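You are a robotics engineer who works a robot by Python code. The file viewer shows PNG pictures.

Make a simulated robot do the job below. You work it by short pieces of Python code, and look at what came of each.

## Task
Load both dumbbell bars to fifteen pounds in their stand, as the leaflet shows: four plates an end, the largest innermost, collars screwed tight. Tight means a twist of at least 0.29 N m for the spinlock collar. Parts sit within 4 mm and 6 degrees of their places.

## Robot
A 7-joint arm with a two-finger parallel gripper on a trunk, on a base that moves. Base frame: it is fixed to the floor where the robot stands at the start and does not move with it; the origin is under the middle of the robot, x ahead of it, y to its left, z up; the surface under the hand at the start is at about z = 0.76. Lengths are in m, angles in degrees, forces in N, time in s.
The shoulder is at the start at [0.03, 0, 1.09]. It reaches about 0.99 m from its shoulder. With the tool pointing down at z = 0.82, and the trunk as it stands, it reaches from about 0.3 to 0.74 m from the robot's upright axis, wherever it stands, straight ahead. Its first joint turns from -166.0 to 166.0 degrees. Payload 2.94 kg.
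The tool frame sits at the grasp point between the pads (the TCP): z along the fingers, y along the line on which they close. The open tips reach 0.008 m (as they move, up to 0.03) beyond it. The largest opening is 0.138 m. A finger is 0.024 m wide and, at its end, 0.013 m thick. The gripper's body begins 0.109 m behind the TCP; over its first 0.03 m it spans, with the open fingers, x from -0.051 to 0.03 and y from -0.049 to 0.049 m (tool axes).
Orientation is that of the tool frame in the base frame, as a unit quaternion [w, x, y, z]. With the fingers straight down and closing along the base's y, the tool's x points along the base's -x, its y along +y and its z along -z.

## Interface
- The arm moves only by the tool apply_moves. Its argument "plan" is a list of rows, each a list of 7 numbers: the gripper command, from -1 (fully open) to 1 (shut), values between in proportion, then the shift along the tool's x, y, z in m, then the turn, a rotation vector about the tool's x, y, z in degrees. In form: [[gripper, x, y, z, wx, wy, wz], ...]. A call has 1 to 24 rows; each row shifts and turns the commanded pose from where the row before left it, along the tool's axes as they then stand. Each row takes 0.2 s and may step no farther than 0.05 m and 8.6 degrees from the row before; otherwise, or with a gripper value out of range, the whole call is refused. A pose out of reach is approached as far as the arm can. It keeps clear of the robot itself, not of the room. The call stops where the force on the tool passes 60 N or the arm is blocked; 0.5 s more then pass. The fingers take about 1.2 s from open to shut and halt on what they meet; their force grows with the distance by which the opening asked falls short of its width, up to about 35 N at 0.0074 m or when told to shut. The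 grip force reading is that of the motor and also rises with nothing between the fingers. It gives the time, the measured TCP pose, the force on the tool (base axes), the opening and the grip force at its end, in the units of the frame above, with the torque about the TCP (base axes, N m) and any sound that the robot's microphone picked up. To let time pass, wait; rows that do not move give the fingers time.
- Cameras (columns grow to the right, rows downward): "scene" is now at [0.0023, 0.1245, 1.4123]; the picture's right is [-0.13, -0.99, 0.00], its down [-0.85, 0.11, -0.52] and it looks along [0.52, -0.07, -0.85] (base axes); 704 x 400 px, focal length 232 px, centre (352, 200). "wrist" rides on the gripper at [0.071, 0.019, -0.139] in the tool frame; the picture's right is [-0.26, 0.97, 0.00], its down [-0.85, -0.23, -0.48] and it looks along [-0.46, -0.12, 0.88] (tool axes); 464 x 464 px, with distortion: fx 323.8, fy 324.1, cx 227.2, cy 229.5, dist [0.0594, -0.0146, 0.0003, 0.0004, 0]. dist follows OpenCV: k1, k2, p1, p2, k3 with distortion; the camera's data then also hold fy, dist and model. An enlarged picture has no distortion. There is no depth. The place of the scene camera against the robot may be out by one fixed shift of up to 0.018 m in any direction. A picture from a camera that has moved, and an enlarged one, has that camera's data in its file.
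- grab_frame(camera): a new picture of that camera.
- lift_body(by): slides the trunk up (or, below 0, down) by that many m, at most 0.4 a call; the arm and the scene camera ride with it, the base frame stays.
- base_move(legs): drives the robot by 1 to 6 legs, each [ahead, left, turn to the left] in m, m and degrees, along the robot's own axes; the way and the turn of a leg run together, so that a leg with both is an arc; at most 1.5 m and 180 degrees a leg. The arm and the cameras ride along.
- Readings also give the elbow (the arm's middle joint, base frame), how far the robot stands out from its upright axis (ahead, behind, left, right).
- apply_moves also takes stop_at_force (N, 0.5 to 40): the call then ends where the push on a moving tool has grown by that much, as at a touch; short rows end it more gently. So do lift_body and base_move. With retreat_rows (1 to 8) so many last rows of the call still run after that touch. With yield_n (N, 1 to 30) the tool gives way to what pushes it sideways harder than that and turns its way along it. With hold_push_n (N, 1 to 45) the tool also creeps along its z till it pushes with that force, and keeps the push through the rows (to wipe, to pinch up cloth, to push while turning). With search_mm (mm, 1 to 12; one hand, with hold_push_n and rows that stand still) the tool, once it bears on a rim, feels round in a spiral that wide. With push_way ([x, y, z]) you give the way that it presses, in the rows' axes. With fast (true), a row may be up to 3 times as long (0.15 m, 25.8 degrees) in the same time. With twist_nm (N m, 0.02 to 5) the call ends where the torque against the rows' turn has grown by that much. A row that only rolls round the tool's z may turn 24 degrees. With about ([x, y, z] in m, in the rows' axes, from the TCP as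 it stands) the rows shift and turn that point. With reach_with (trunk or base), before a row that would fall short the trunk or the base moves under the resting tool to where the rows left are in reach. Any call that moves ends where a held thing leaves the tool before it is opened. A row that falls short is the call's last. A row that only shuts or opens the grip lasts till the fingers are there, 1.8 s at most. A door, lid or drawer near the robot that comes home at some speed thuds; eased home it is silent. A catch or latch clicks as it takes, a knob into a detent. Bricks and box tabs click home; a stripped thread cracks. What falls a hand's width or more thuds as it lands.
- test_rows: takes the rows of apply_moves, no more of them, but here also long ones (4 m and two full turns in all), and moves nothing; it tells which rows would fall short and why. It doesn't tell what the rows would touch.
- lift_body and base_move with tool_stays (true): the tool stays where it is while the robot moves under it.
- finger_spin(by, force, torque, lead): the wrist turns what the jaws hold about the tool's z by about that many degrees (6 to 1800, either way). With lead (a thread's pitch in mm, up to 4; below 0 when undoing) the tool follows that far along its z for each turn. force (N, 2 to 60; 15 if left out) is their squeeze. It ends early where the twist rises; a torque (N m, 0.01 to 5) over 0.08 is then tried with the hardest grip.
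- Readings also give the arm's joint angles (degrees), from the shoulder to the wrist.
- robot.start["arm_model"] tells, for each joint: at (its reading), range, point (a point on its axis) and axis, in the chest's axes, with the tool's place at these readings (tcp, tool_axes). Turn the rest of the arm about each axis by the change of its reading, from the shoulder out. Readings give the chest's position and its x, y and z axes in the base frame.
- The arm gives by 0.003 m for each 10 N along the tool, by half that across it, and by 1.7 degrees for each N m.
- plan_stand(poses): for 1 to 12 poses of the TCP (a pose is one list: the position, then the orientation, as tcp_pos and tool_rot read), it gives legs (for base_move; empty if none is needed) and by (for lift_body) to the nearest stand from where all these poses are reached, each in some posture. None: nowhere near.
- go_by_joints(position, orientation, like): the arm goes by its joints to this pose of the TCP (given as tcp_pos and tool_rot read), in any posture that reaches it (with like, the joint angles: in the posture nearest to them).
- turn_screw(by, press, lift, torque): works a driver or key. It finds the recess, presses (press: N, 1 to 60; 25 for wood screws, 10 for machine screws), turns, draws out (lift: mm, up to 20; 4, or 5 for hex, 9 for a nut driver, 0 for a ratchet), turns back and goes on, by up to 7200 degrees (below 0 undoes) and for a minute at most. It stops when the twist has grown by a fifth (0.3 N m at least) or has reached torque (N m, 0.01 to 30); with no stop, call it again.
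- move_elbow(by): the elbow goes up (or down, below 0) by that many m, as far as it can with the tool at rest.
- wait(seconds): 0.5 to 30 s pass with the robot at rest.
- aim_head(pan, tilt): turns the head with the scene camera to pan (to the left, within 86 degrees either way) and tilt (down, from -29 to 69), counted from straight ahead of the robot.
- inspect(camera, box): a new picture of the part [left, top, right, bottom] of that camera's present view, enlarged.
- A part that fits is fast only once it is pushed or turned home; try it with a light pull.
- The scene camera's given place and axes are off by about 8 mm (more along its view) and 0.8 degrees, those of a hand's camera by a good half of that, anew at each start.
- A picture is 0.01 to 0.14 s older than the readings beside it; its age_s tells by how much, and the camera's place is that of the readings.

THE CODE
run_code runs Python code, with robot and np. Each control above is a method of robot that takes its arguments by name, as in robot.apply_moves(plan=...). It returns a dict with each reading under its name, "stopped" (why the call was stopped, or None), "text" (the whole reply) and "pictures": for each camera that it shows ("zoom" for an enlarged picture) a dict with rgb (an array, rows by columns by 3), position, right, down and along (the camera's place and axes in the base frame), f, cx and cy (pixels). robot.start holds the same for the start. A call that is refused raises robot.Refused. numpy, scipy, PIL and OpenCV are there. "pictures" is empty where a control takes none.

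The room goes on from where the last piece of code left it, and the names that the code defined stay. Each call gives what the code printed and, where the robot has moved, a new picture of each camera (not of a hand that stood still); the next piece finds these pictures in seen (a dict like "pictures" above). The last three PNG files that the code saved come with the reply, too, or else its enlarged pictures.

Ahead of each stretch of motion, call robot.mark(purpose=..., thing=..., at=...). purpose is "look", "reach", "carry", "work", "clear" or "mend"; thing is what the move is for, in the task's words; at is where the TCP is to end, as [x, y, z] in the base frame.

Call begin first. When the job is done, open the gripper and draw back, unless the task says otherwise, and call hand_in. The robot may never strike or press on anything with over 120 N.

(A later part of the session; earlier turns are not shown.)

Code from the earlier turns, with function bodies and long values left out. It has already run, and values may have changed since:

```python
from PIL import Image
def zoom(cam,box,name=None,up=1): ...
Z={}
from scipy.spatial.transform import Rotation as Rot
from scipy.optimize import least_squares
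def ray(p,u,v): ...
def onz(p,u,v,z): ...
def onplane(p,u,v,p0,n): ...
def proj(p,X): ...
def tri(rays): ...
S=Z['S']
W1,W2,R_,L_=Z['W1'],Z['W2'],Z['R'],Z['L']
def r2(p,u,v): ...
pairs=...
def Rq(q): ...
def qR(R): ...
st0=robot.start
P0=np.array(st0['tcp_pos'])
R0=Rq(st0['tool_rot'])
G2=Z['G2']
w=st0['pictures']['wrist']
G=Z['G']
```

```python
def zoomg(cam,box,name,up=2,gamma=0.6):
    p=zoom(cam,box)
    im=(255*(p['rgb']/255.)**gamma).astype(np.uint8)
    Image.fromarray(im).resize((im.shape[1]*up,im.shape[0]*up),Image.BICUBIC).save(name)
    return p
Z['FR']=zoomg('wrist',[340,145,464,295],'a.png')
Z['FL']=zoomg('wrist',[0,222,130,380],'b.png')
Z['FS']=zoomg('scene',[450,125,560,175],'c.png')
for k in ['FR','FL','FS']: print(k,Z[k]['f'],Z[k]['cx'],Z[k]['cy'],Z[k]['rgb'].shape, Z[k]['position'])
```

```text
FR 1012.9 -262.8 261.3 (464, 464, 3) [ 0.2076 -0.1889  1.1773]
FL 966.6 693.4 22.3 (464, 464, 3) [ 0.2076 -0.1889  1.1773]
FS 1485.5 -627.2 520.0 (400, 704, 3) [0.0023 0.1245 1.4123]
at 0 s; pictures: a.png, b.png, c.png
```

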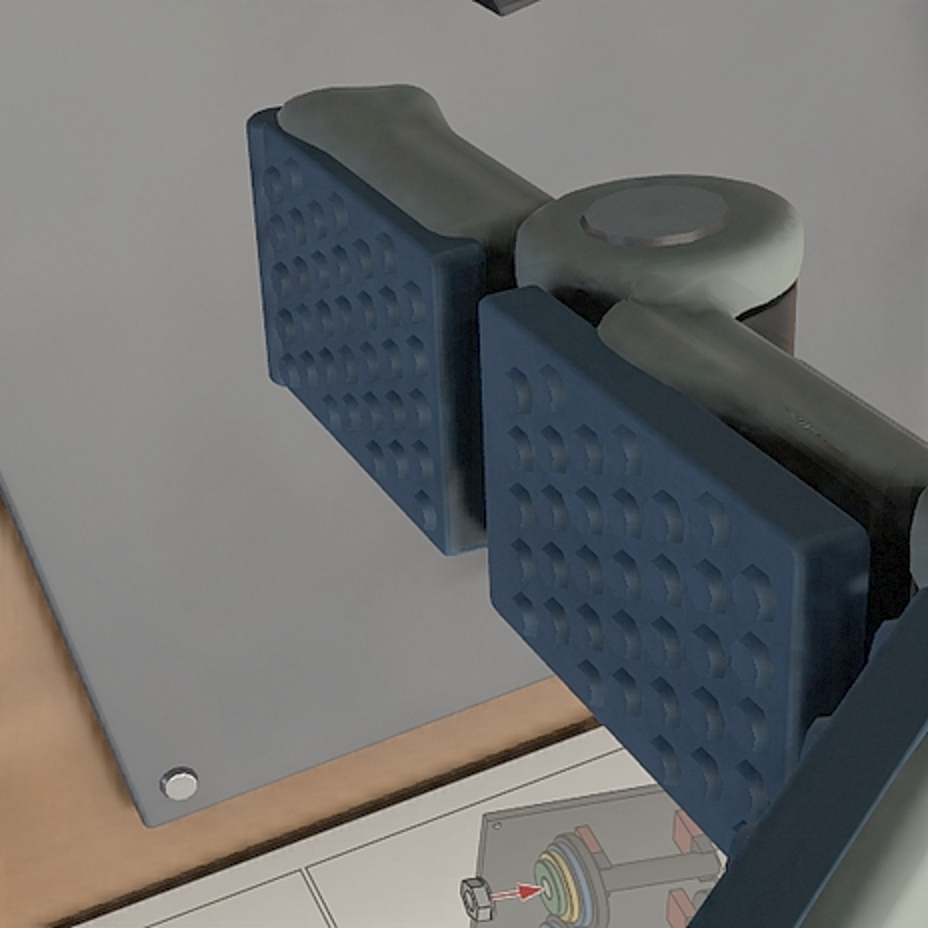

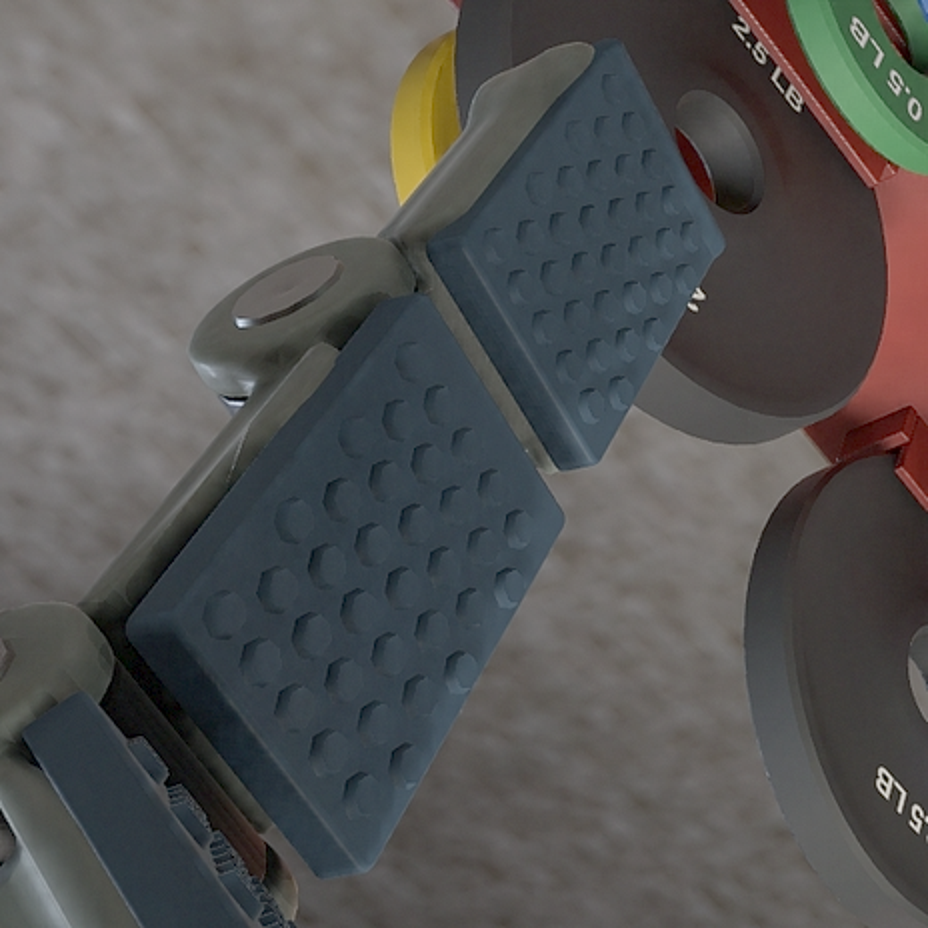

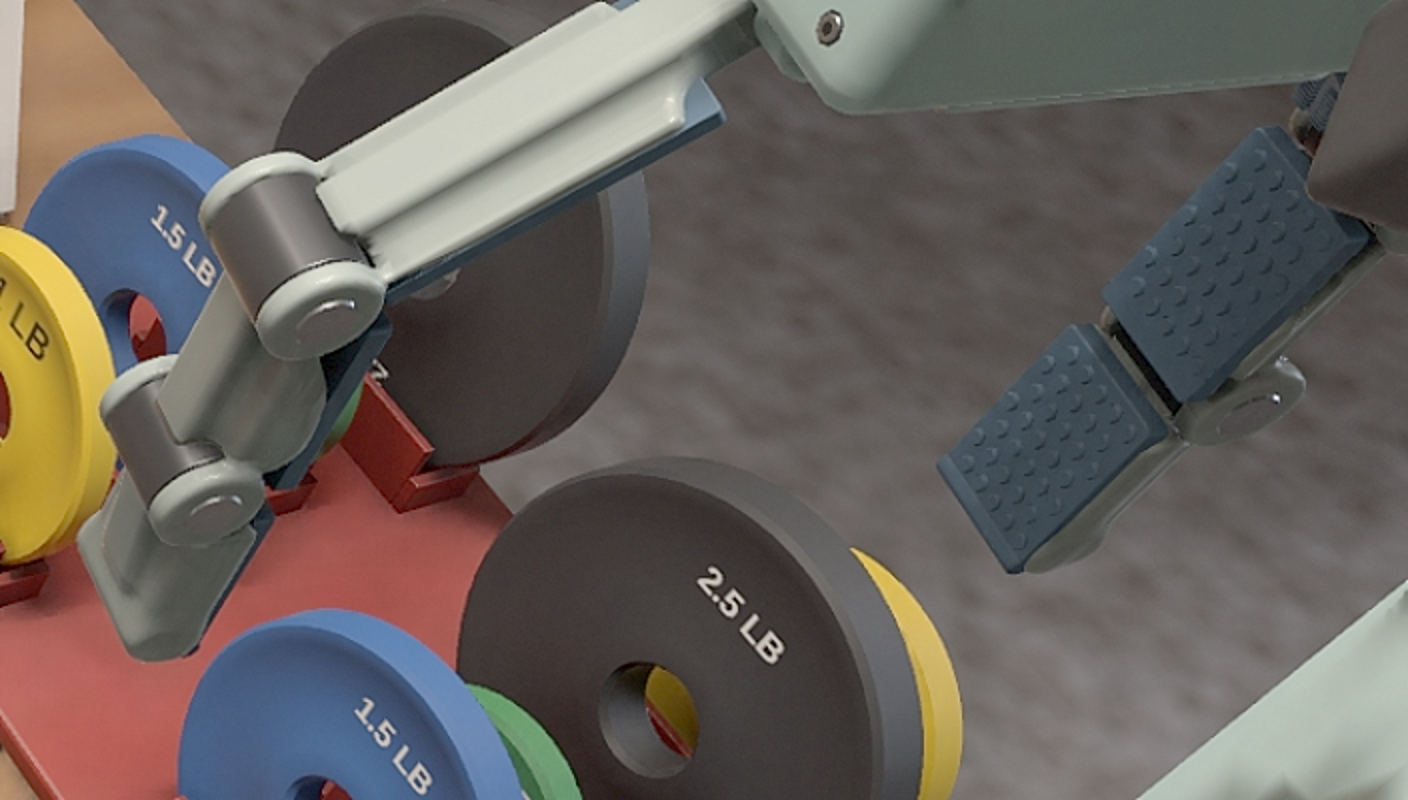

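```python
def meta(p): return {k:(np.array(v,float) if k in('position','right','down','along') else v) for k,v in p.items() if k!='rgb'}
def corr(p,c):
    q=dict(p); Rc=np.c_[p['right'],p['down'],p['along']]
    U,_,Vt=np.linalg.svd(Rc); Rc=U@Vt
    q['position']=np.array(p['position'])+Rc@c[:3]
    Rn=Rc@Rot.from_rotvec(c[3:6]).as_matrix()
    q['right'],q['down'],q['along']=Rn.T
    return q
OBS=[] # (cam, view id, meta, model fn name/args, u, v, sigma px)
def add(cam,vid,p,key,u,v,up=2,s=1.0): OBS.append((cam,vid,meta(p),key,u/up,v/up,s))
# cradle key: ('c',sa,sb,ia,side,lev): ia -1/0/1 along a, side +1 left/-1 right, lev 0 bottom,1 red top
def cr(cam,vid,p,sa,sb,d):
    for (ia,side,lev),(u,v) in d.items(): add(cam,vid,p,('c',sa,sb,ia,side,lev),u,v)
cr('s',0,Z['S1'],1,1,{(-1,1,0):(445,684),(-1,-1,0):(508,667),(-1,1,1):(439,566),(-1,-1,1):(503,549),(0,1,1):(399,457),(0,-1,1):(461,440)})
cr('s',0,Z['S1'],1,-1,{(-1,1,0):(967,539),(-1,-1,0):(1026,523),(-1,1,1):(983,418),(-1,-1,1):(1045,402),(0,1,1):(933,313),(0,-1,1):(994,297),(1,1,0):(873,344),(1,1,1):(885,218)})
cr('s',0,Z['S2'],-1,1,{(-1,1,0):(381,719),(-1,-1,0):(449,699),(-1,1,1):(386,626),(-1,-1,1):(458,604),(0,1,1):(334,489),(0,-1,1):(404,467),(1,1,0):(283,467),(1,1,1):(286,367)})
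cr('s',0,Z['S2'],-1,-1,{(-1,1,0):(953,540),(-1,-1,0):(1016,521),(-1,1,1):(987,438),(-1,-1,1):(1053,418),(0,1,1):(925,310),(0,-1,1):(991,291),(1,1,0):(836,299),(1,1,1):(865,190)})
cr('w',0,Z['W3'],-1,-1,{(-1,-1,0):(193,163),(-1,1,0):(312,100),(-1,-1,1):(345,207),(-1,1,1):(478,140),(0,-1,1):(417,474),(0,1,1):(553,410),(1,-1,0):(328,629),(1,-1,1):(484,718)})
add('s',0,Z['S1'],('b',1,-1),1268,112,s=.5);add('s',0,S,('b',1,1),301,231,s=.5);add('s',0,S,('b',-1,1),449,734,s=.5);add('s',0,S,('b',-1,-1),1121,518,s=.5)
add('w',0,W1,('b',-1,-1),344,157,s=.5);add('w',0,Z['FR'],('b',1,-1),180,784,s=.5)
for (sx,iz),(u,v) in {(1,0):(250,123),(-1,0):(271,380),(1,1):(438,256),(-1,1):(447,553),(1,2):(484,300),(-1,2):(492,603),(1,3):(797,550)}.items(): add('w',0,Z['FR'],('p',1,sx,iz),u,v,s=2)
for (sx,iz),(u,v) in {(1,0):(618,42),(-1,0):(724,245),(1,1):(459,241),(-1,1):(596,463),(1,2):(428,297),(-1,2):(565,520),(1,3):(174,619),(-1,3):(370,868)}.items(): add('w',0,Z['FL'],('p',-1,sx,iz),u,v,s=2)
for (sx,iz),(u,v) in {(-1,0):(938,466),(1,0):(1010,572),(-1,1):(1074,326),(1,1):(1152,432),(-1,2):(1104,297),(1,2):(1180,402),(-1,3):(1257,130),(1,3):(1345,237)}.items(): add('s',0,Z['FS'],('p',-1,sx,iz),u,v,s=2)
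PAR=dict(X=(.375,.1),Y=(.025,.1),Zs=(.775,.1),th=(.195,.1),A=(.08,.05),B=(.052,.05),t=(.0065,.01),l=(.027,.02),h1=(.04,.05),Ab=(.137,.05),Bb=(.157,.05),hb=(.002,.001),hx=(.0115,.001),py=(.0695,.0007),z0=(.008,.002),z1=(-.025,.02),z2=(-.03,.02),z3=(-.06,.02))
for i in range(6):
    PAR['w%d'%i]=(0,.004 if i<3 else .008); PAR['s%d'%i]=(0,.014 if i<3 else .014)
def model(key,q):
    c,s=np.cos(q['th']),np.sin(q['th'])
    def T(a,b,z): return np.array([q['X']+c*a-s*b,q['Y']+s*a+c*b,q['Zs']+z])
    if key[0]=='c':
        _,sa,sb,ia,side,lev=key
        return T(sa*q['A']+ia*q['l'],sb*q['B']+side*q['t'],lev*q['h1'])
    if key[0]=='b': return T(key[1]*q['Ab'],key[2]*q['Bb'],q['hb'])
    if key[0]=='p': return P0+R0@np.array([key[2]*q['hx'],key[1]*q['py'],q['z%d'%key[3]]])
    if key[0]=='f': return np.array([q[key[1]+'x'],q[key[1]+'y'],q[key[1]+'z']])
def solve(verbose=True):
    par=dict(PAR)
    for v in sorted({o[1] for o in OBS if o[0]=='w'}):
        for i in range(6): par['v%s_%d'%(v,i)]=(0,.0004 if i<3 else .001)
    names=list(par); x0=np.array([par[n][0] for n in names],float); sg=np.array([par[n][1] for n in names])
    def res(x,split=False):
        q=dict(zip(names,x0+x*sg)); out=[]
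        cw=np.array([q['w%d'%i] for i in range(6)]); cs=np.array([q['s%d'%i] for i in range(6)]); cache={}
        for cam,vid,m,key,u,v,s in OBS:
            c=cs if cam=='s' else (cw+(0 if key[0]=='p' else np.array([q['v%s_%d'%(vid,i)] for i in range(6)])))
            ck=(cam,vid,key[0]=='p',m['f'],m['cx'],m['cy'])
            if ck not in cache: cache[ck]=corr(m,c)
            out.append((proj(cache[ck],model(key,q))[0]-[u,v])/s)
        if split: return np.array(out)
        return np.r_[np.ravel(out),x]
    r=least_squares(res,np.zeros(len(names)),loss='soft_l1',f_scale=2)
    q=dict(zip(names,x0+r.x*sg)); sd=dict(zip(names,np.sqrt(np.diag(np.linalg.inv(r.jac.T@r.jac)))*sg))
    e=res(r.x,True)
    if verbose:
        print('rms',np.sqrt((e**2).mean()))
        print('; '.join('%s %.4f±%.4f'%(n,q[n],sd[n]) for n in names if not n.startswith('v')))
        for o,ee in zip(OBS,e):
            if np.abs(ee).max()>2.5: print('  big',o[0],o[1],o[3],ee)
    return q
Q=solve()
```

```text
rms 0.9349132992396432
X 0.3723±0.0023; Y 0.0330±0.0031; Zs 0.7713±0.0055; th 0.2024±0.0023; A 0.0771±0.0011; B 0.0564±0.0008; t 0.0066±0.0001; l 0.0272±0.0004; h1 0.0418±0.0007; Ab 0.1365±0.0019; Bb 0.1564±0.0022; hb 0.0006±0.0004; hx 0.0114±0.0001; py 0.0692±0.0006; z0 0.0091±0.0019; z1 -0.0237±0.0020; z2 -0.0305±0.0020; z3 -0.0635±0.0020; w0 0.0013±0.0005; s0 -0.0004±0.0043; w1 0.0011±0.0010; s1 0.0086±0.0019; w2 -0.0066±0.0022; s2 0.0074±0.0058; w3 0.0048±0.0024; s3 -0.0025±0.0021; w4 0.0051±0.0030; s4 -0.0067±0.0025; w5 0.0011±0.0013; s5 -0.0043±0.0019
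  big s 0 ('c', -1, 1, 1, 1, 1) [-0.5514 -3.1128]
  big w 0 ('p', 1, 1, 0) [ 2.7795 -2.8473]
  big w 0 ('p', 1, -1, 0) [ 3.233  -3.5731]
  big w 0 ('p', 1, 1, 3) [-2.7254  1.8692]
at 0 s; pictures: none, as the robot has not moved
```

```python
Z['BR']=zoom('scene',[400,140,470,228],'a.png',2)
Z['BL']=zoom('scene',[265,160,320,255],'b.png',2)
Z['WB']=zoom('wrist',[170,105,350,305],'c.png',2)
for k in ['BR','BL','WB']: print(k,Z[k]['f'],Z[k]['cx'],Z[k]['cy'],Z[k]['rgb'].shape)
```

```text
BR 1055.0 -25.3 272.7 (400, 704, 3)
BL 977.3 602.5 168.4 (400, 704, 3)
WB 757.2 156.3 288.3 (464, 464, 3)
at 0 s; pictures: a.png, b.png, c.png
```

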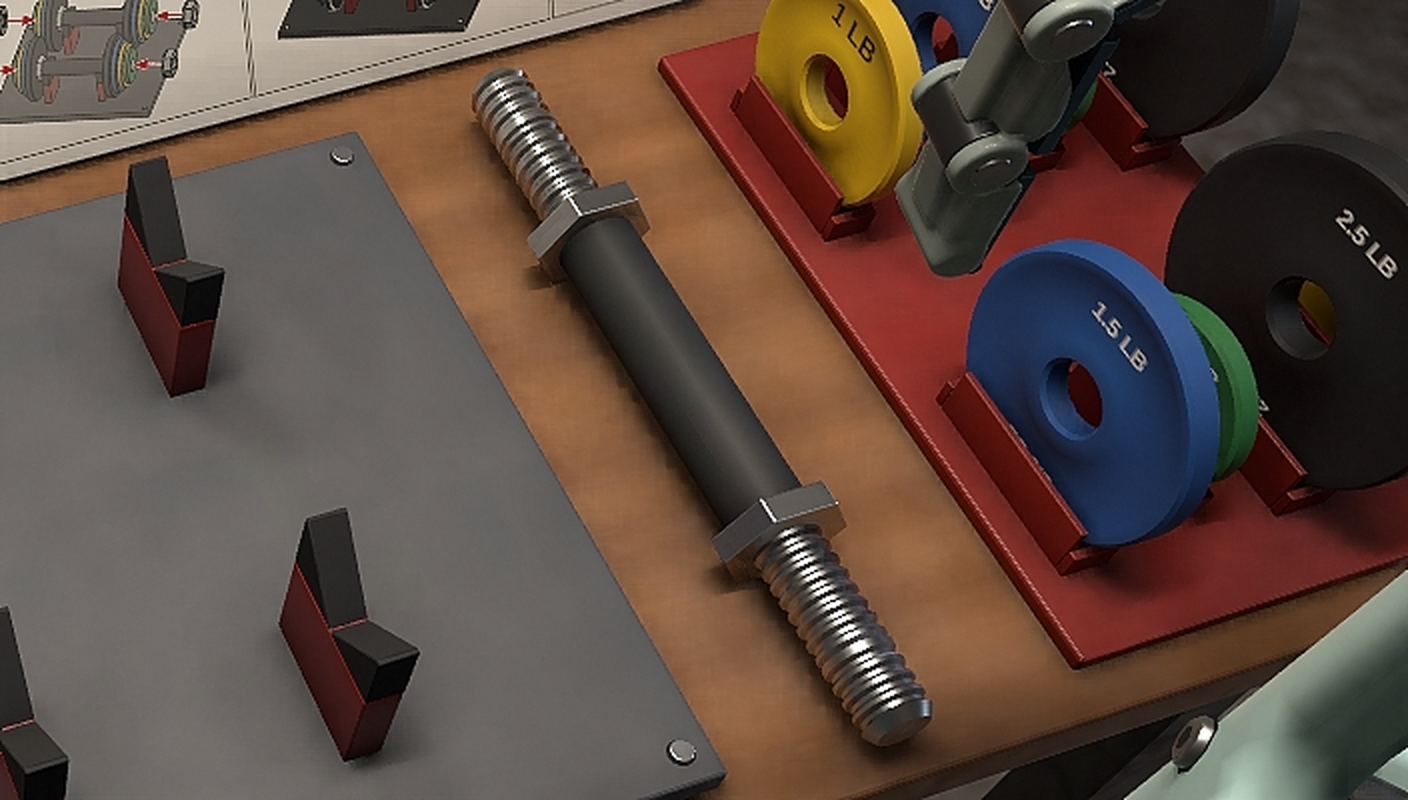

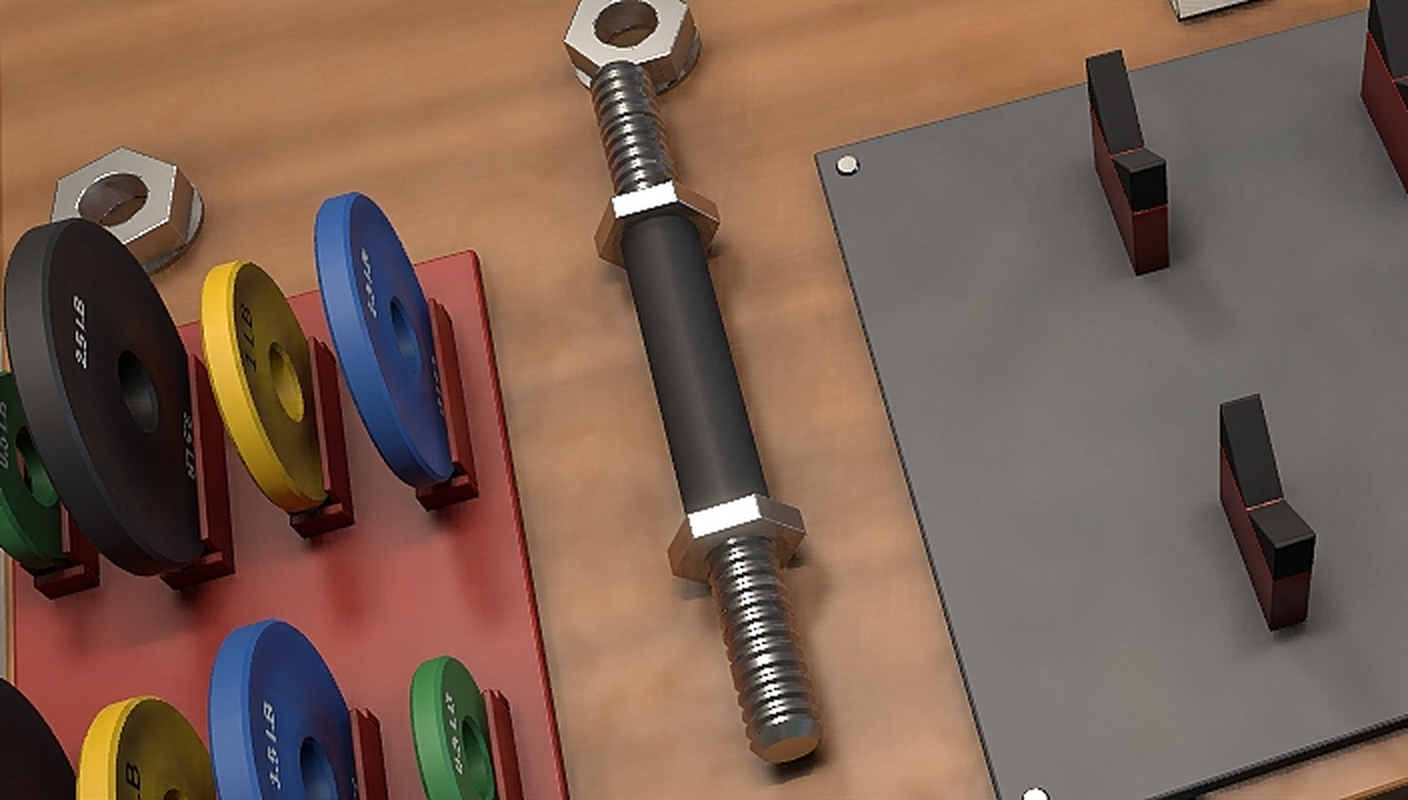

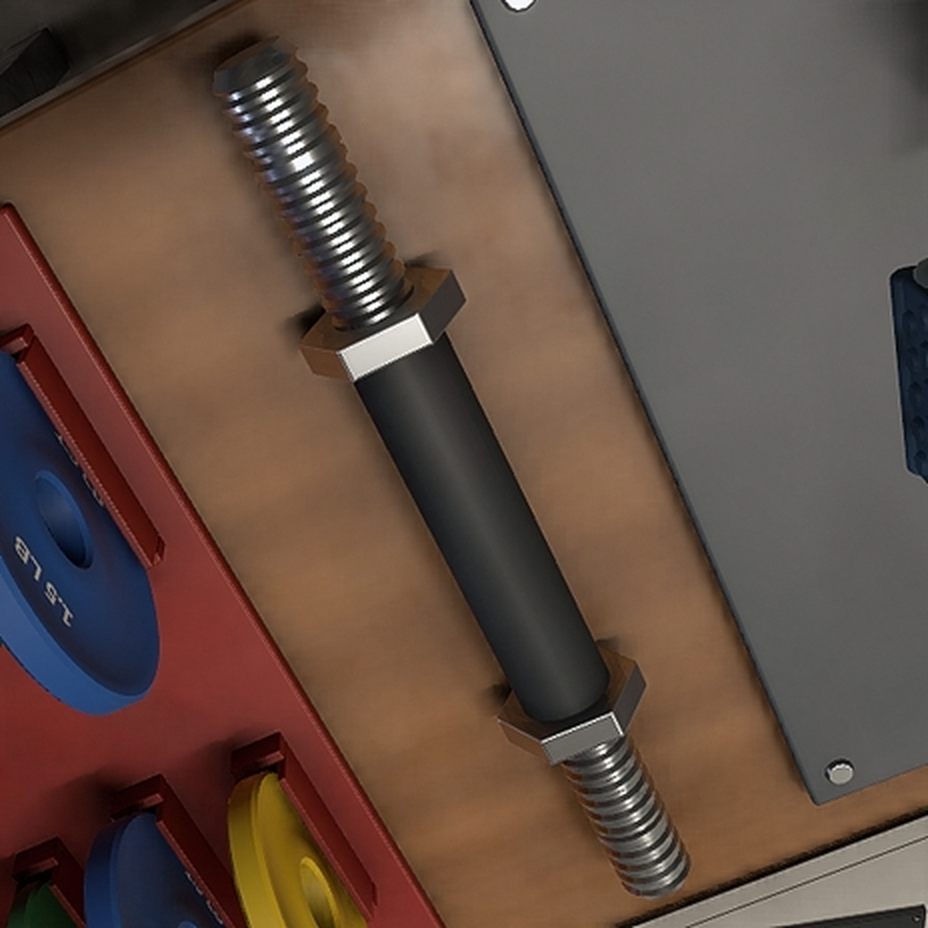

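```python
PAR.update(Rx=(.4,.1),Ry=(-.18,.1),Rth=(.2,.2),Lx=(.35,.1),Ly=(.25,.1),Lth=(.2,.2),Hi=(.065,.02),Ho=(.075,.02),hf=(.0125,.01),ht=(.038,.01))
_model0=model
def model(key,q):
    if key[0]=='h':
        _,n,end,outer,side=key
        c,s=np.cos(q[n+'th']),np.sin(q[n+'th'])
        a=end*(q['Ho'] if outer else q['Hi']); b=side*q['hf']
        return np.array([q[n+'x']+c*a-s*b,q[n+'y']+s*a+c*b,q['Zs']+q['ht']])
    return _model0(key,q)
def hx(cam,vid,p,n,d):
    for k,(u,v) in d.items(): add(cam,vid,p,('h',n)+k,u,v)
hx('s',0,Z['BR'],'R',{(-1,0,1):(762,499),(-1,0,-1):(823,481),(-1,1,1):(775,523),(-1,1,-1):(838,502),(1,1,1):(573,197),(1,1,-1):(627,181),(1,0,1):(583,214),(1,0,-1):(637,198)})
hx('w',0,Z['WB'],'R',{(-1,1,-1):(339,352),(-1,1,1):(418,314),(-1,0,-1):(354,380),(-1,0,1):(433,342),(1,0,-1):(541,740),(1,0,1):(614,713),(1,1,-1):(552,764),(1,1,1):(624,735)})
hx('s',0,Z['BL'],'L',{(-1,0,1):(688,514),(-1,0,-1):(754,494),(-1,1,1):(694,538),(-1,1,-1):(760,517),(1,1,1):(613,198),(1,1,-1):(672,182),(1,0,1):(617,218),(1,0,-1):(677,201)})
Q=solve()
def CS(p): return corr(meta(p),np.array([Q['s%d'%i] for i in range(6)]))
def CW(p): return corr(meta(p),np.array([Q['w%d'%i] for i in range(6)]))
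def axes():
    c,s=np.cos(Q['th']),np.sin(Q['th']); return np.array([[c,-s,0],[s,c,0],[0,0,1]])
def toT(X): return (np.array(X)-[Q['X'],Q['Y'],0])@axes()
def fromT(X): return np.array(X)@axes().T+[Q['X'],Q['Y'],0]
for n in 'RL': print(n,toT([Q[n+'x'],Q[n+'y'],0]),np.degrees(Q[n+'th']-Q['th']))
zb=Q['Zs']+Q['ht']-Q['hf']*3**.5
print('axis z',zb,'table',Q['Zs']+Q['ht']-2*Q['hf']*3**.5)
print('ends',toT(onz(CS(Z['BL']),789/2,746/2,zb)),toT(onz(CS(Z['BR']),901/2,727/2,zb)))
for (u,v) in [(658,62),(1078,664)]: print('rackR',toT(onz(CS(Z['BR']),u/2,v/2,Q['Zs'])))
for (u,v) in [(855,117),(941,634),(539,765)]: print('rackL',toT(onz(CS(Z['L']),u/2,v/2,Q['Zs'])))
for (u,v) in [(864,187),(1189,203),(912,374),(217,611)]: print('collar',toT(onz(CS(Z['N']),u/2,v/2,Q['Zs']+.018)))
print('table',toT(onz(CS(Z['N']),60/2,305/2,Q['Zs']-.006)),toT(onz(CW(Z['W2']),57/2,205/2,Q['Zs']-.006)))
print('leaflet',toT(onz(CS(Z['S1']),528/2,200/2,Q['Zs']-.006)),toT(onz(CS(Z['R']),540/2,152/2,Q['Zs']-.006)))
print('robot',toT([0,0,0]))
```

```text
rms 0.8270449637366691
X 0.3723±0.0023; Y 0.0332±0.0031; Zs 0.7711±0.0054; th 0.2026±0.0022; A 0.0772±0.0011; B 0.0565±0.0008; t 0.0066±0.0001; l 0.0272±0.0004; h1 0.0419±0.0007; Ab 0.1366±0.0019; Bb 0.1565±0.0022; hb 0.0006±0.0004; hx 0.0114±0.0001; py 0.0692±0.0006; z0 0.0091±0.0019; z1 -0.0237±0.0020; z2 -0.0305±0.0020; z3 -0.0635±0.0020; w0 0.0012±0.0005; s0 -0.0004±0.0042; w1 0.0011±0.0010; s1 0.0088±0.0019; w2 -0.0066±0.0022; s2 0.0070±0.0057; w3 0.0048±0.0024; s3 -0.0024±0.0020; w4 0.0054±0.0029; s4 -0.0070±0.0024; w5 0.0011±0.0013; s5 -0.0045±0.0018; Rx 0.4115±0.0027; Ry -0.1879±0.0008; Rth 0.2018±0.0032; Lx 0.3775±0.0026; Ly 0.2707±0.0063; Lth 0.2211±0.0043; Hi 0.0654±0.0009; Ho 0.0745±0.0011; hf 0.0115±0.0002; ht 0.0302±0.0010
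  big s 0 ('c', -1, 1, 1, 1, 1) [-0.5634 -3.0984]
  big w 0 ('p', 1, 1, 0) [ 2.7501 -2.8486]
  big w 0 ('p', 1, -1, 0) [ 3.1965 -3.5757]
  big w 0 ('p', 1, 1, 3) [-2.6756  1.8608]
R [-0.0061 -0.2245  0.    ] -0.04741554136931261
L [0.0528 0.2316 0.    ] 1.057239037607042
axis z 0.7812477004578605 table 0.7612435136044755
ends [-0.096   0.2285  0.7812] [-0.1547 -0.2237  0.7812]
rackR [ 0.1416 -0.2979  0.7711]
rackR [-0.1498 -0.2993  0.7711]
rackL [0.1431 0.3026 0.7711]
rackL [-0.1496  0.303   0.7711]
rackL [-0.1496  0.4748  0.7711]
collar [0.3029 0.2275 0.7891]
collar [0.2635 0.1321 0.7891]
collar [0.222  0.2262 0.7891]
collar [0.1982 0.4277 0.7891]
table [0.3591 0.4804 0.7651] [-0.1661 -0.4773  0.7651]
leaflet [0.1706 0.0064 0.7651] [ 0.1664 -0.4052  0.7651]
robot [-0.3714  0.0424  0.    ]
at 0 s; pictures: none, as the robot has not moved
```

```python
def Rdown(xdir_deg):
    # tool pointing down, tool x along the given heading in the table frame
    h=Q['th']+np.radians(xdir_deg); x=np.array([np.cos(h),np.sin(h),0]); z=np.array([0,0,-1.]); return np.c_[x,np.cross(z,x),z]
def Rside(sb,roll=0,pitch=0):
    # tool level, pointing inward at the end on side sb, camera up
    z=axes()@np.array([0,-sb,0.]); x=np.array([0,0,1.]); R=np.c_[x,np.cross(z,x),z]
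    return R@Rot.from_euler('z',roll,degrees=True).as_matrix()
def rel(Pa,Ra,Pb,Rb,g):
    return [float(g)]+list(map(float,Ra.T@(Pb-Pa)))+list(map(float,np.degrees(Rot.from_matrix(Ra.T@Rb).as_rotvec())))
def test(poses,P=None,R=None):
    P=P0 if P is None else P; R=R0 if R is None else R; rows=[]
    for p,r in poses:
        rows.append(rel(P,R,p,r,-1)); P,R=p,r
    return robot.test_rows(plan=rows)['text']
print(test([(fromT([-0.006,-.2245,.793]),Rdown(180)),(fromT([-0.006,-.2245,.9]),Rdown(180)),(fromT([-.077,0,.9]),Rdown(90)),(fromT([-.077,0,.84]),Rdown(90)),(fromT([-.077,0.08,.83]),Rdown(90)),(fromT([-.077,0.2,.93]),Rdown(90)),(fromT([-.077,0.45,.93]),Rdown(90)),(fromT([-.077,0.45,.81]),Rdown(90))]))
print(test([(fromT([-.077,0,.9]),Rdown(270)),(fromT([-.077,0,.84]),Rdown(270)),(fromT([-.077,0.08,.83]),Rdown(270)),(fromT([.077,0.45,.93]),Rdown(270)),(fromT([.077,0.45,.81]),Rdown(270)),(fromT([.303,0.2275,.795]),Rdown(180)),(fromT([.198,0.428,.795]),Rdown(180))]))
for sb in (1,-1):
  for a in (-.077,.077):
    ps=[list(map(float,fromT([a,sb*b,.833])))+qR(Rside(sb,ro)) for b in (.15,.2) for ro in (-60,0,60)]
    print(sb,a,robot.plan_stand(poses=ps)['text'])
```

```text
would fall short: row 5 (row 5: joint 4 at its end (1 is at the shoulder); short by 0.05 m and 0.0 degrees; another posture of the arm reaches the last pose; with reach_with the robot looks for a place from which the rows are in reach)
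would fall short: row 3 (row 3: joint 4 at its end (1 is at the shoulder); short by 0.06 m and 0.0 degrees; another posture of the arm reaches the last pose; with reach_with the robot looks for a place from which the rows are in reach)
1 -0.077 legs: []
by: 0.0
1 0.077 legs: [[0.0, 0.075, 0.0]]
by: -0.1
-1 -0.077 legs: [[0.075, -0.075, 0.0]]
by: 0.0
-1 0.077 legs: [[0.075, -0.15, 0.0]]
by: 0.0
at 0 s; pictures: scene, wrist
```

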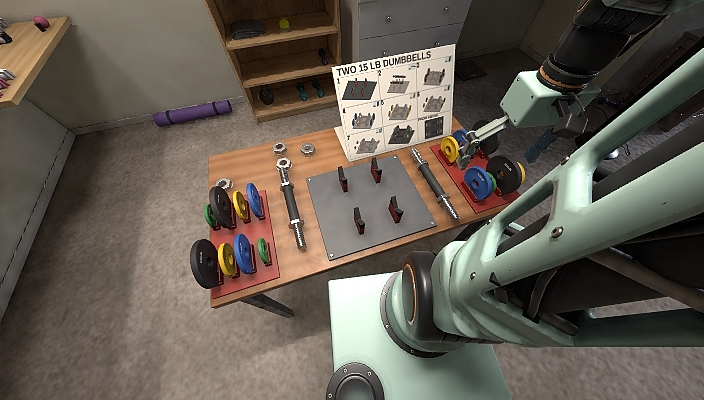

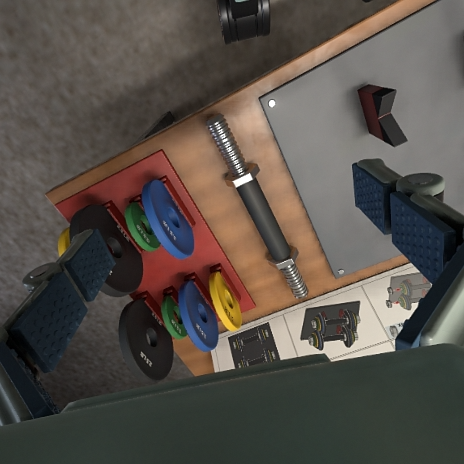

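```python
AM=robot.start['arm_model']; Q0=np.array(AM['at']); RNG=np.array(AM['range'])
PT=np.array(AM['point']);AX=np.array(AM['axis']);AX/=np.linalg.norm(AX,axis=1)[:,None]
TA=np.array(AM['tool_axes']).T
def fk(q,allp=False):
    R=np.eye(3);t=np.zeros(3);pts=[];ax=[]
    for i in range(7):
        pts.append(R@PT[i]+t);ax.append(R@AX[i])
        Ri=Rot.from_rotvec(AX[i]*np.radians(q[i]-Q0[i])).as_matrix()
        t=t+R@(PT[i]-Ri@PT[i]);R=R@Ri
    p=R@np.array(AM['tcp'])+t
    return (p,R@TA,np.array(pts),np.array(ax)) if allp else (p,R@TA)
for q4 in (2,20,60,124.6,140,147):
    p,R,pts,_=fk([0,0,0,q4,0,0,0],True); print(q4,np.linalg.norm(pts[5]-pts[1]),pts[3],pts[5])
print(fk([0,0,0,90,0,90,0]))
for dz in (0,):
  for a,b,z in [(-.077,.0,.84),(-.077,.04,.83),(-.077,.08,.83),(-.077,.12,.83),(-.077,.16,.83),(-.077,.16,.93),(-.077,.04,.93),(-.077,.04,1.0)]:
    P=fromT([a,b,z]); print((a,b,z),np.linalg.norm(P+[0,0,.272]-[.03,0,1.09]).round(3),test([(fromT([-.05,0,.95]),Rdown(180)),(P,Rdown(180))])[:170])
```

```text
2 0.711157871997212 [0.0642 0.     0.36  ] [0.0422 0.0001 0.7111]
20 0.7111620409782997 [0.0642 0.     0.36  ] [0.1518 0.0001 0.7007]
60 0.649152760881342 [0.0642 0.     0.36  ] [0.3502 0.0001 0.5647]
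124.6 0.3907195529207995 [0.0642 0.     0.36  ] [0.3717 0.0001 0.1894]
140 0.3072635671364429 [0.0642 0.     0.36  ] [0.3154 0.0001 0.1139]
147 0.26741207424821334 [0.0642 0.     0.36  ] [0.2835 0.0001 0.0851]
(array([0.4142, 0.0001, 0.1222]), array([[-1.    , -0.0001,  0.    ],
       [-0.0001,  1.    ,  0.0001],
       [-0.    ,  0.0001, -1.    ]]))
(-0.077, 0.0, 0.84) 0.268 every row is in reach
(-0.077, 0.04, 0.83) 0.265 would fall short: row 2 (row 2: joint 4 at its end (1 is at the shoulder); short by 0.011 m and 0.0 degrees; the last pose is in reach with the trunk moved by -0.05 m; wi
(-0.077, 0.08, 0.83) 0.269 every row is in reach
(-0.077, 0.12, 0.83) 0.278 every row is in reach
(-0.077, 0.16, 0.83) 0.293 every row is in reach
(-0.077, 0.16, 0.93) 0.313 would fall short: row 2 (row 2: the arm would meet the robot's body; short by 0.041 m and 0.0 degrees; another posture of the arm reaches the last pose; with reach_with t
(-0.077, 0.04, 0.93) 0.288 every row is in reach
(-0.077, 0.04, 1.0) 0.322 every row is in reach
at 0 s; pictures: scene, wrist
```

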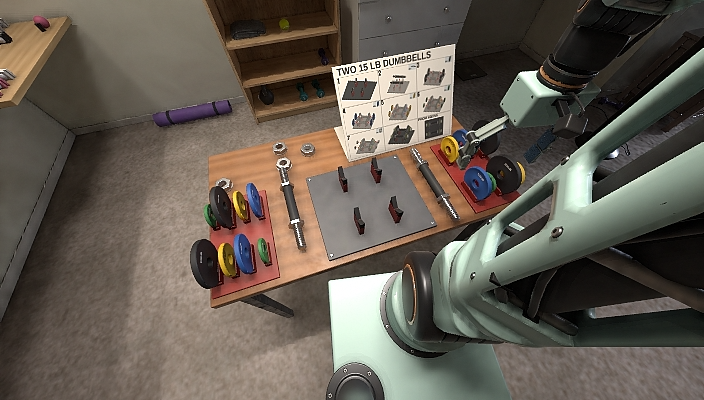

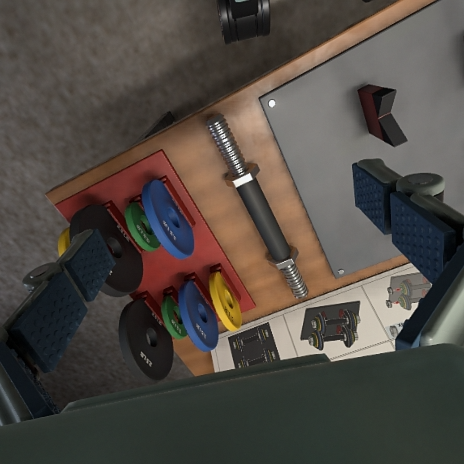

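```python
Z['L1']=zoomg('scene',[185,232,285,300],'a.png',gamma=.7)
Z['L2']=zoomg('scene',[195,178,275,235],'b.png',gamma=.7)
Z['R1']=zoomg('scene',[455,152,535,215],'c.png',gamma=.7)
Z['R2']=zoomg('scene',[428,115,510,172],'d.png',gamma=.7)
Z['WR1']=zoomg('wrist',[50,150,210,300],'e.png',gamma=.7)
Z['WR2']=zoomg('wrist',[110,250,260,390],'f.png',gamma=.7)
for k in ['L1','L2','R1','R2','WR1','WR2']: print(k,Z[k]['f'],Z[k]['cx'],Z[k]['cy'],Z[k]['rgb'].shape)
```

```text
L1 1365.3 1040.2 -188.2 (400, 704, 3)
L2 1628.8 1173.1 154.4 (400, 704, 3)
R1 1473.7 -555.9 304.8 (400, 704, 3)
R2 1628.8 -469.1 596.5 (400, 704, 3)
WR1 955.2 514.6 245.1 (464, 464, 3)
WR2 1007.9 362.0 -45.8 (464, 464, 3)
at 0 s; pictures: d.png, e.png, f.png
```

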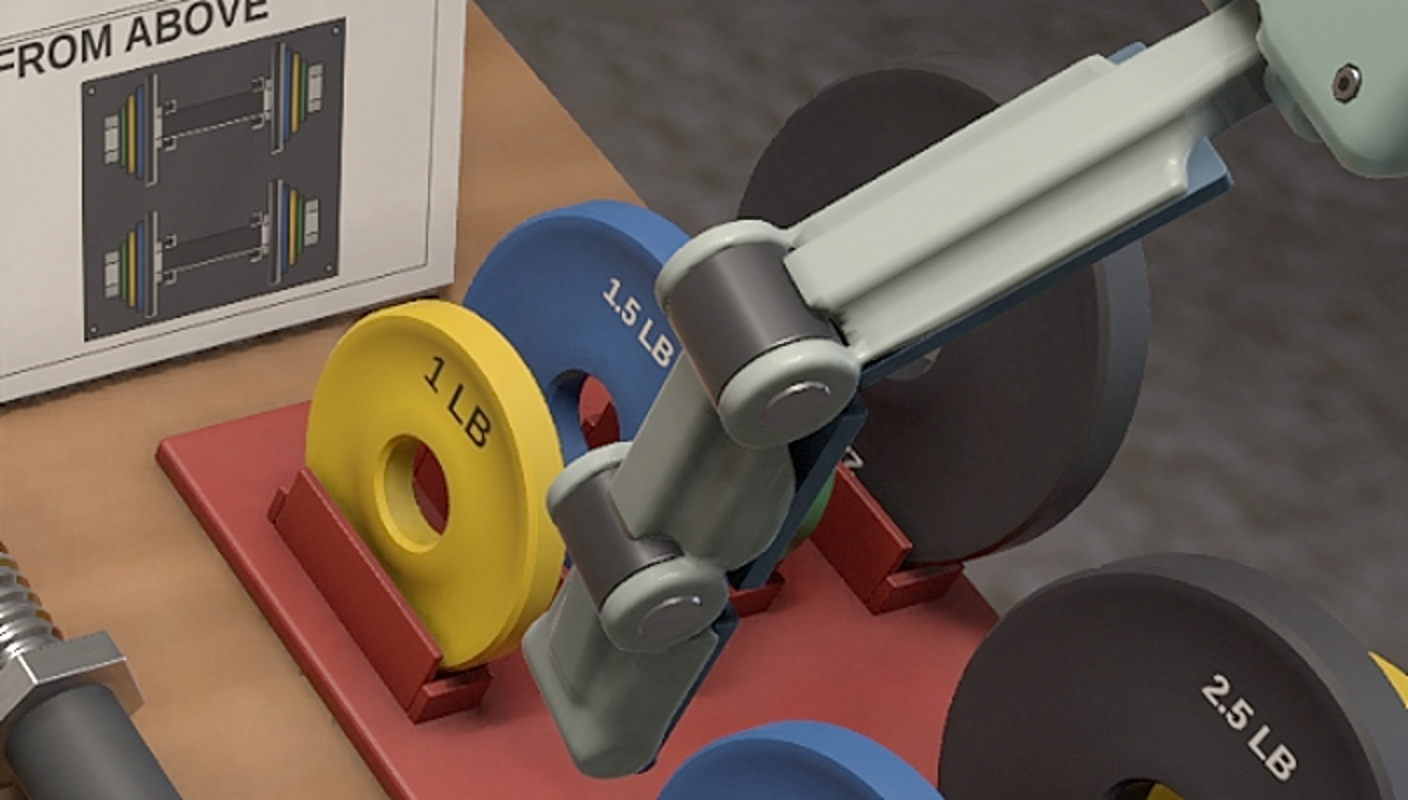

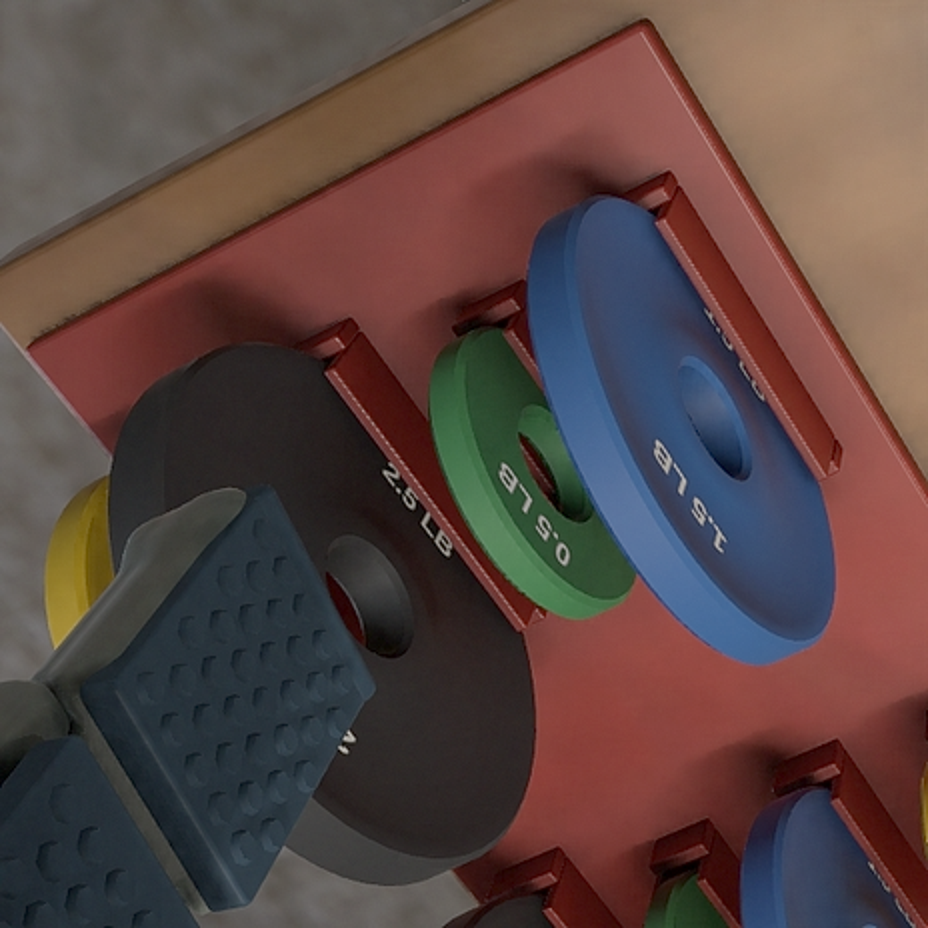

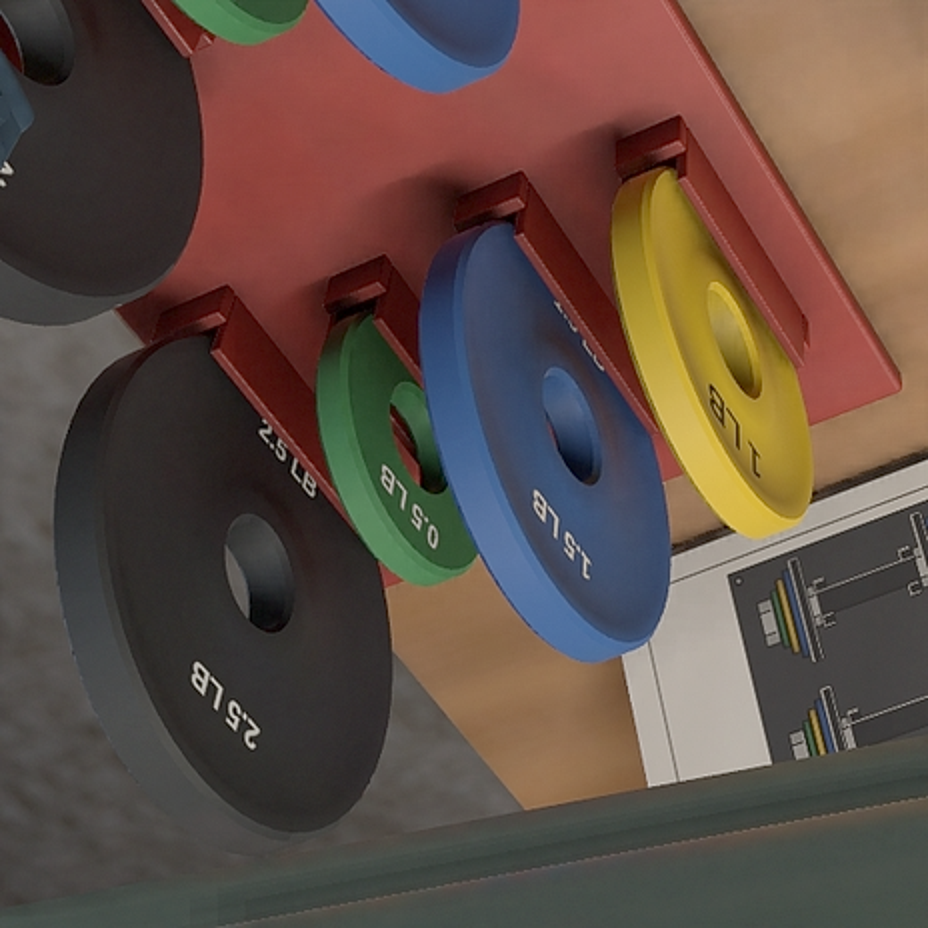

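View /workdir/runs/start0/a.png

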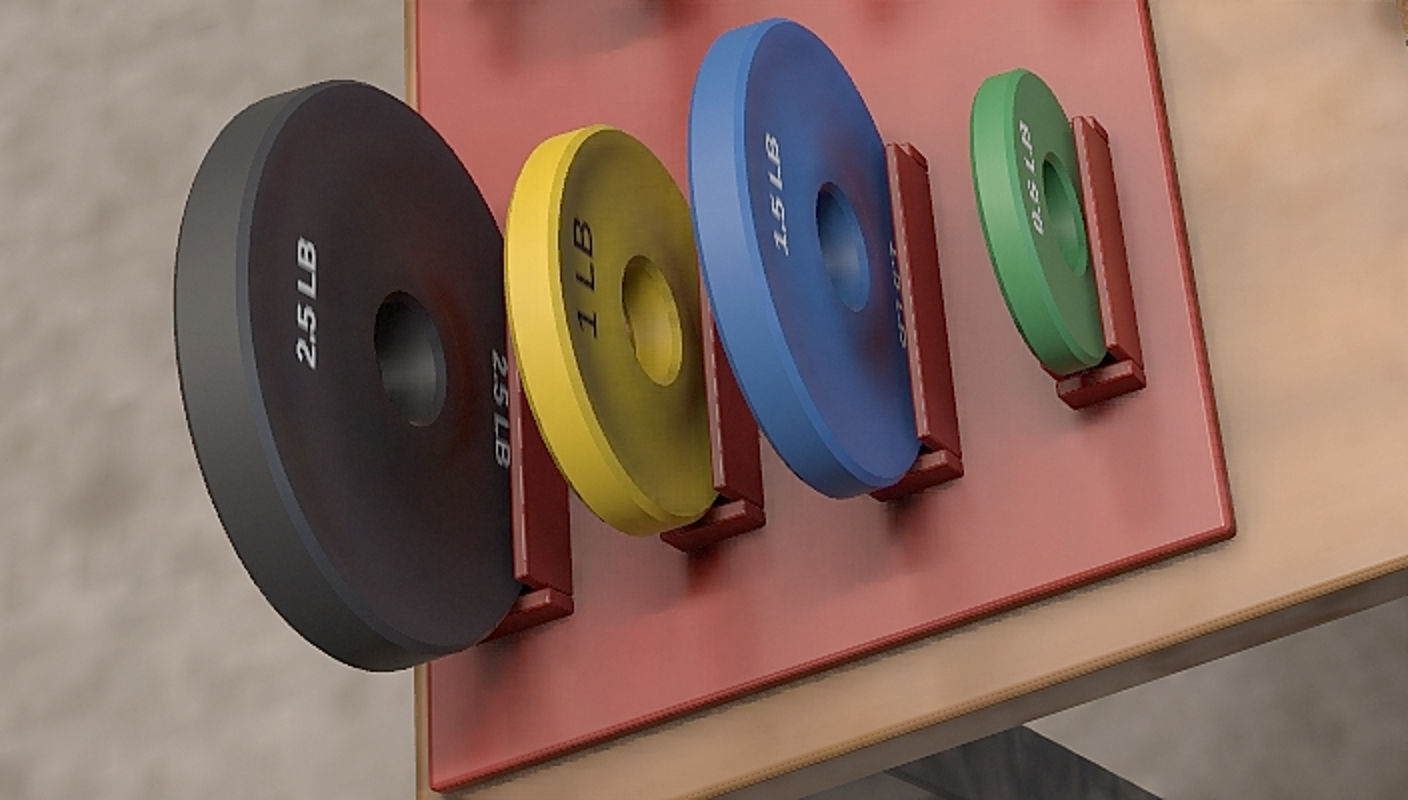

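View /workdir/runs/start0/c.png

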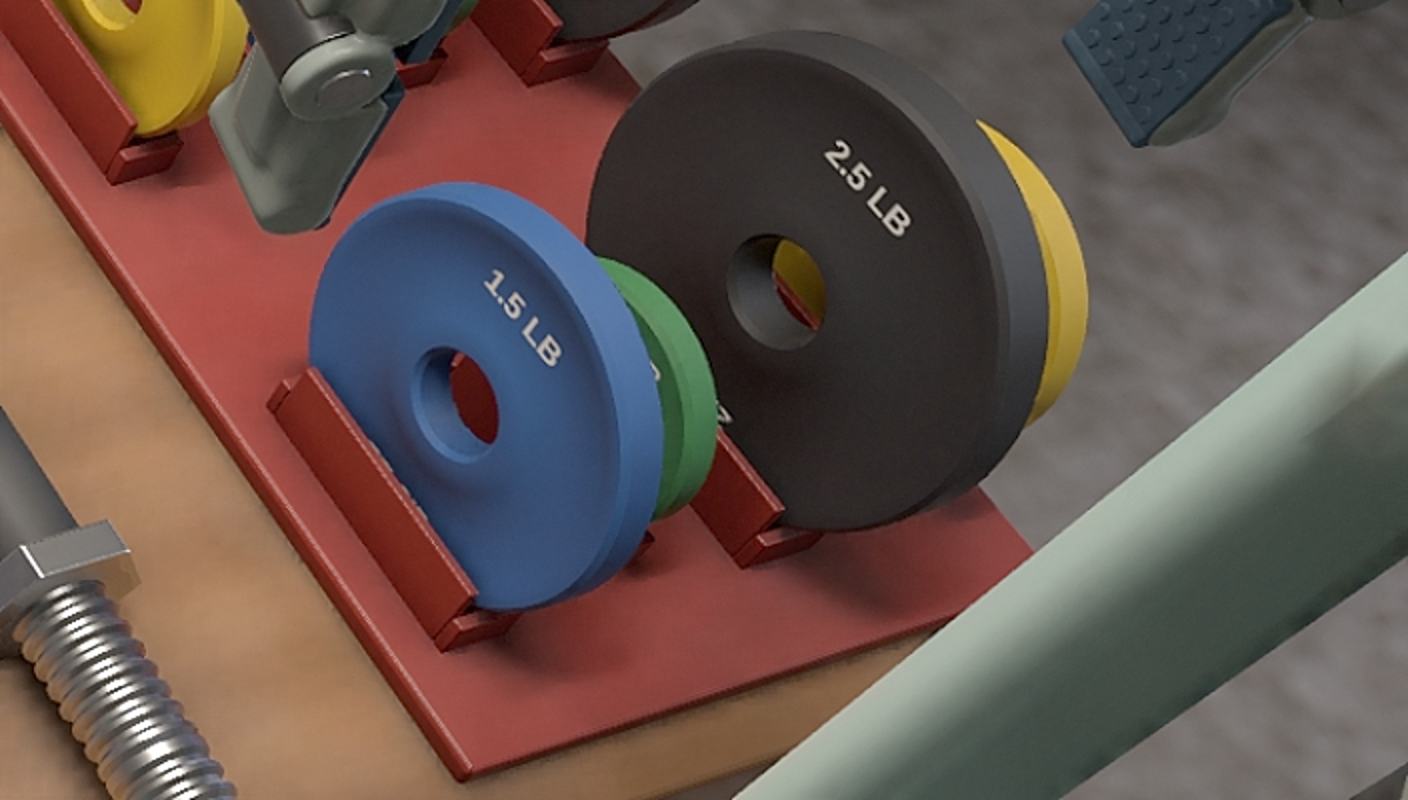

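```python
B_=axes()[:,1];A_=axes()[:,0];UP=np.array([0,0,1.])
def slot(p,bot,others):
    X=onz(p,bot[0]/2,bot[1]/2,Q['Zs']); print('  bottom',toT(X),[toT(onplane(p,u/2,v/2,X,B_)) for u,v in others]); return X
c=CS(Z['R1']);print('R near blue');Xb=slot(c,(442,651),[(473,597),(312,368),(267,408)])
print('R near black');Xk=slot(c,(741,567),[(780,510)])
c=CS(Z['R2']);print('R far yellow');slot(c,(415,722),[(440,655),(302,470),(268,515)])
print('R far black');slot(c,(873,613),[(907,548)])
c=CS(Z['L1'])
print('L near green');slot(c,(1146,386),[(1113,348),(1082,118)]);print(toT(onz(c,1073/2,410/2,Q['Zs'])))
print('L near blue');slot(c,(963,474),[(927,436),(893,145)])
print('L near yel');slot(c,(765,523),[(724,487)]);print(toT(onz(c,685/2,552/2,Q['Zs'])))
print('L near black');slot(c,(573,611),[(524,576)])
def circ(p,pts,X0):
    P=np.array([toT(onplane(p,u/2,v/2,X0,B_)) for u,v in pts]); A=np.c_[2*P[:,0],2*P[:,2],np.ones(len(P))]; s=np.linalg.lstsq(A,P[:,0]**2+P[:,2]**2,rcond=None)[0]
    return np.array([s[0],P[0,1],s[1],np.sqrt(s[2]+s[0]**2+s[1]**2)])
c=CS(Z['R1'])
print('blue',circ(c,[(310,330),(340,240),(420,197),(520,230),(590,340),(620,460),(590,560),(520,605)],Xb-.004*B_),circ(c,[(411,390),(447,346),(490,385),(497,430),(465,463),(425,438)],Xb-.004*B_))
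print('black',circ(c,[(588,230),(620,125),(700,60),(780,48),(880,90),(970,210),(1000,330),(960,460),(860,528)],Xk-.004*B_),circ(c,[(725,285),(770,234),(815,262),(827,305),(785,350),(740,328)],Xk-.004*B_))
# leaflet: left edge lies in a plane b=const
c=CS(Z['S1']);Xl=onz(c,528/2,200/2,Q['Zs']-.01); print(toT(Xl))
c=CS(robot.start['pictures']['scene'])
print('leaflet top-left',toT(onplane(c,332.5,67.5,Xl,B_)))
Xr=onz(CS(Z['R2']),452/2,292/2,Q['Zs']-.01);print(toT(Xr),toT(onplane(c,455.5,44,Xr,B_)))
```

```text
R near blue
  bottom [-0.1181 -0.3141  0.7711] [array([-0.115 , -0.3141,  0.7919]), array([-0.0439, -0.3141,  0.793 ]), array([-0.0398, -0.3141,  0.7699])]
R near black
  bottom [-0.1209 -0.3994  0.7711] [array([-0.1177, -0.3994,  0.7928])]
R far yellow
  bottom [ 0.0384 -0.3141  0.7711] [array([ 0.0415, -0.3141,  0.7929]), array([ 0.1069, -0.3141,  0.7914]), array([ 0.1112, -0.3141,  0.7707])]
R far black
  bottom [ 0.0326 -0.4421  0.7711] [array([ 0.0353, -0.4421,  0.7923])]
L near green
  bottom [-0.111   0.3168  0.7711] [array([-0.1091,  0.3168,  0.7951]), array([-0.0505,  0.3168,  0.7918])]
[-0.1112  0.3336  0.7711]
L near blue
  bottom [-0.1179  0.3593  0.7711] [array([-0.1148,  0.3593,  0.7926]), array([-0.0439,  0.3593,  0.7934])]
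L near yel
  bottom [-0.1147  0.4029  0.7711] [array([-0.1118,  0.4029,  0.7922])]
[-0.1156  0.4205  0.7711]
L near black
  bottom [-0.1208  0.4449  0.7711] [array([-0.1178,  0.4449,  0.793 ])]
blue [-0.0778 -0.3181  0.8217  0.0505] [-0.0781 -0.3181  0.821   0.0144]
black [-0.0787 -0.4034  0.8306  0.0594] [-0.0784 -0.4034  0.8299  0.0148]
[0.1738 0.0054 0.7611]
leaflet top-left [0.3164 0.0054 1.0239]
[ 0.175  -0.4104  0.7611] [ 0.3254 -0.4104  1.0201]
at 0 s; pictures: none, as the robot has not moved
```

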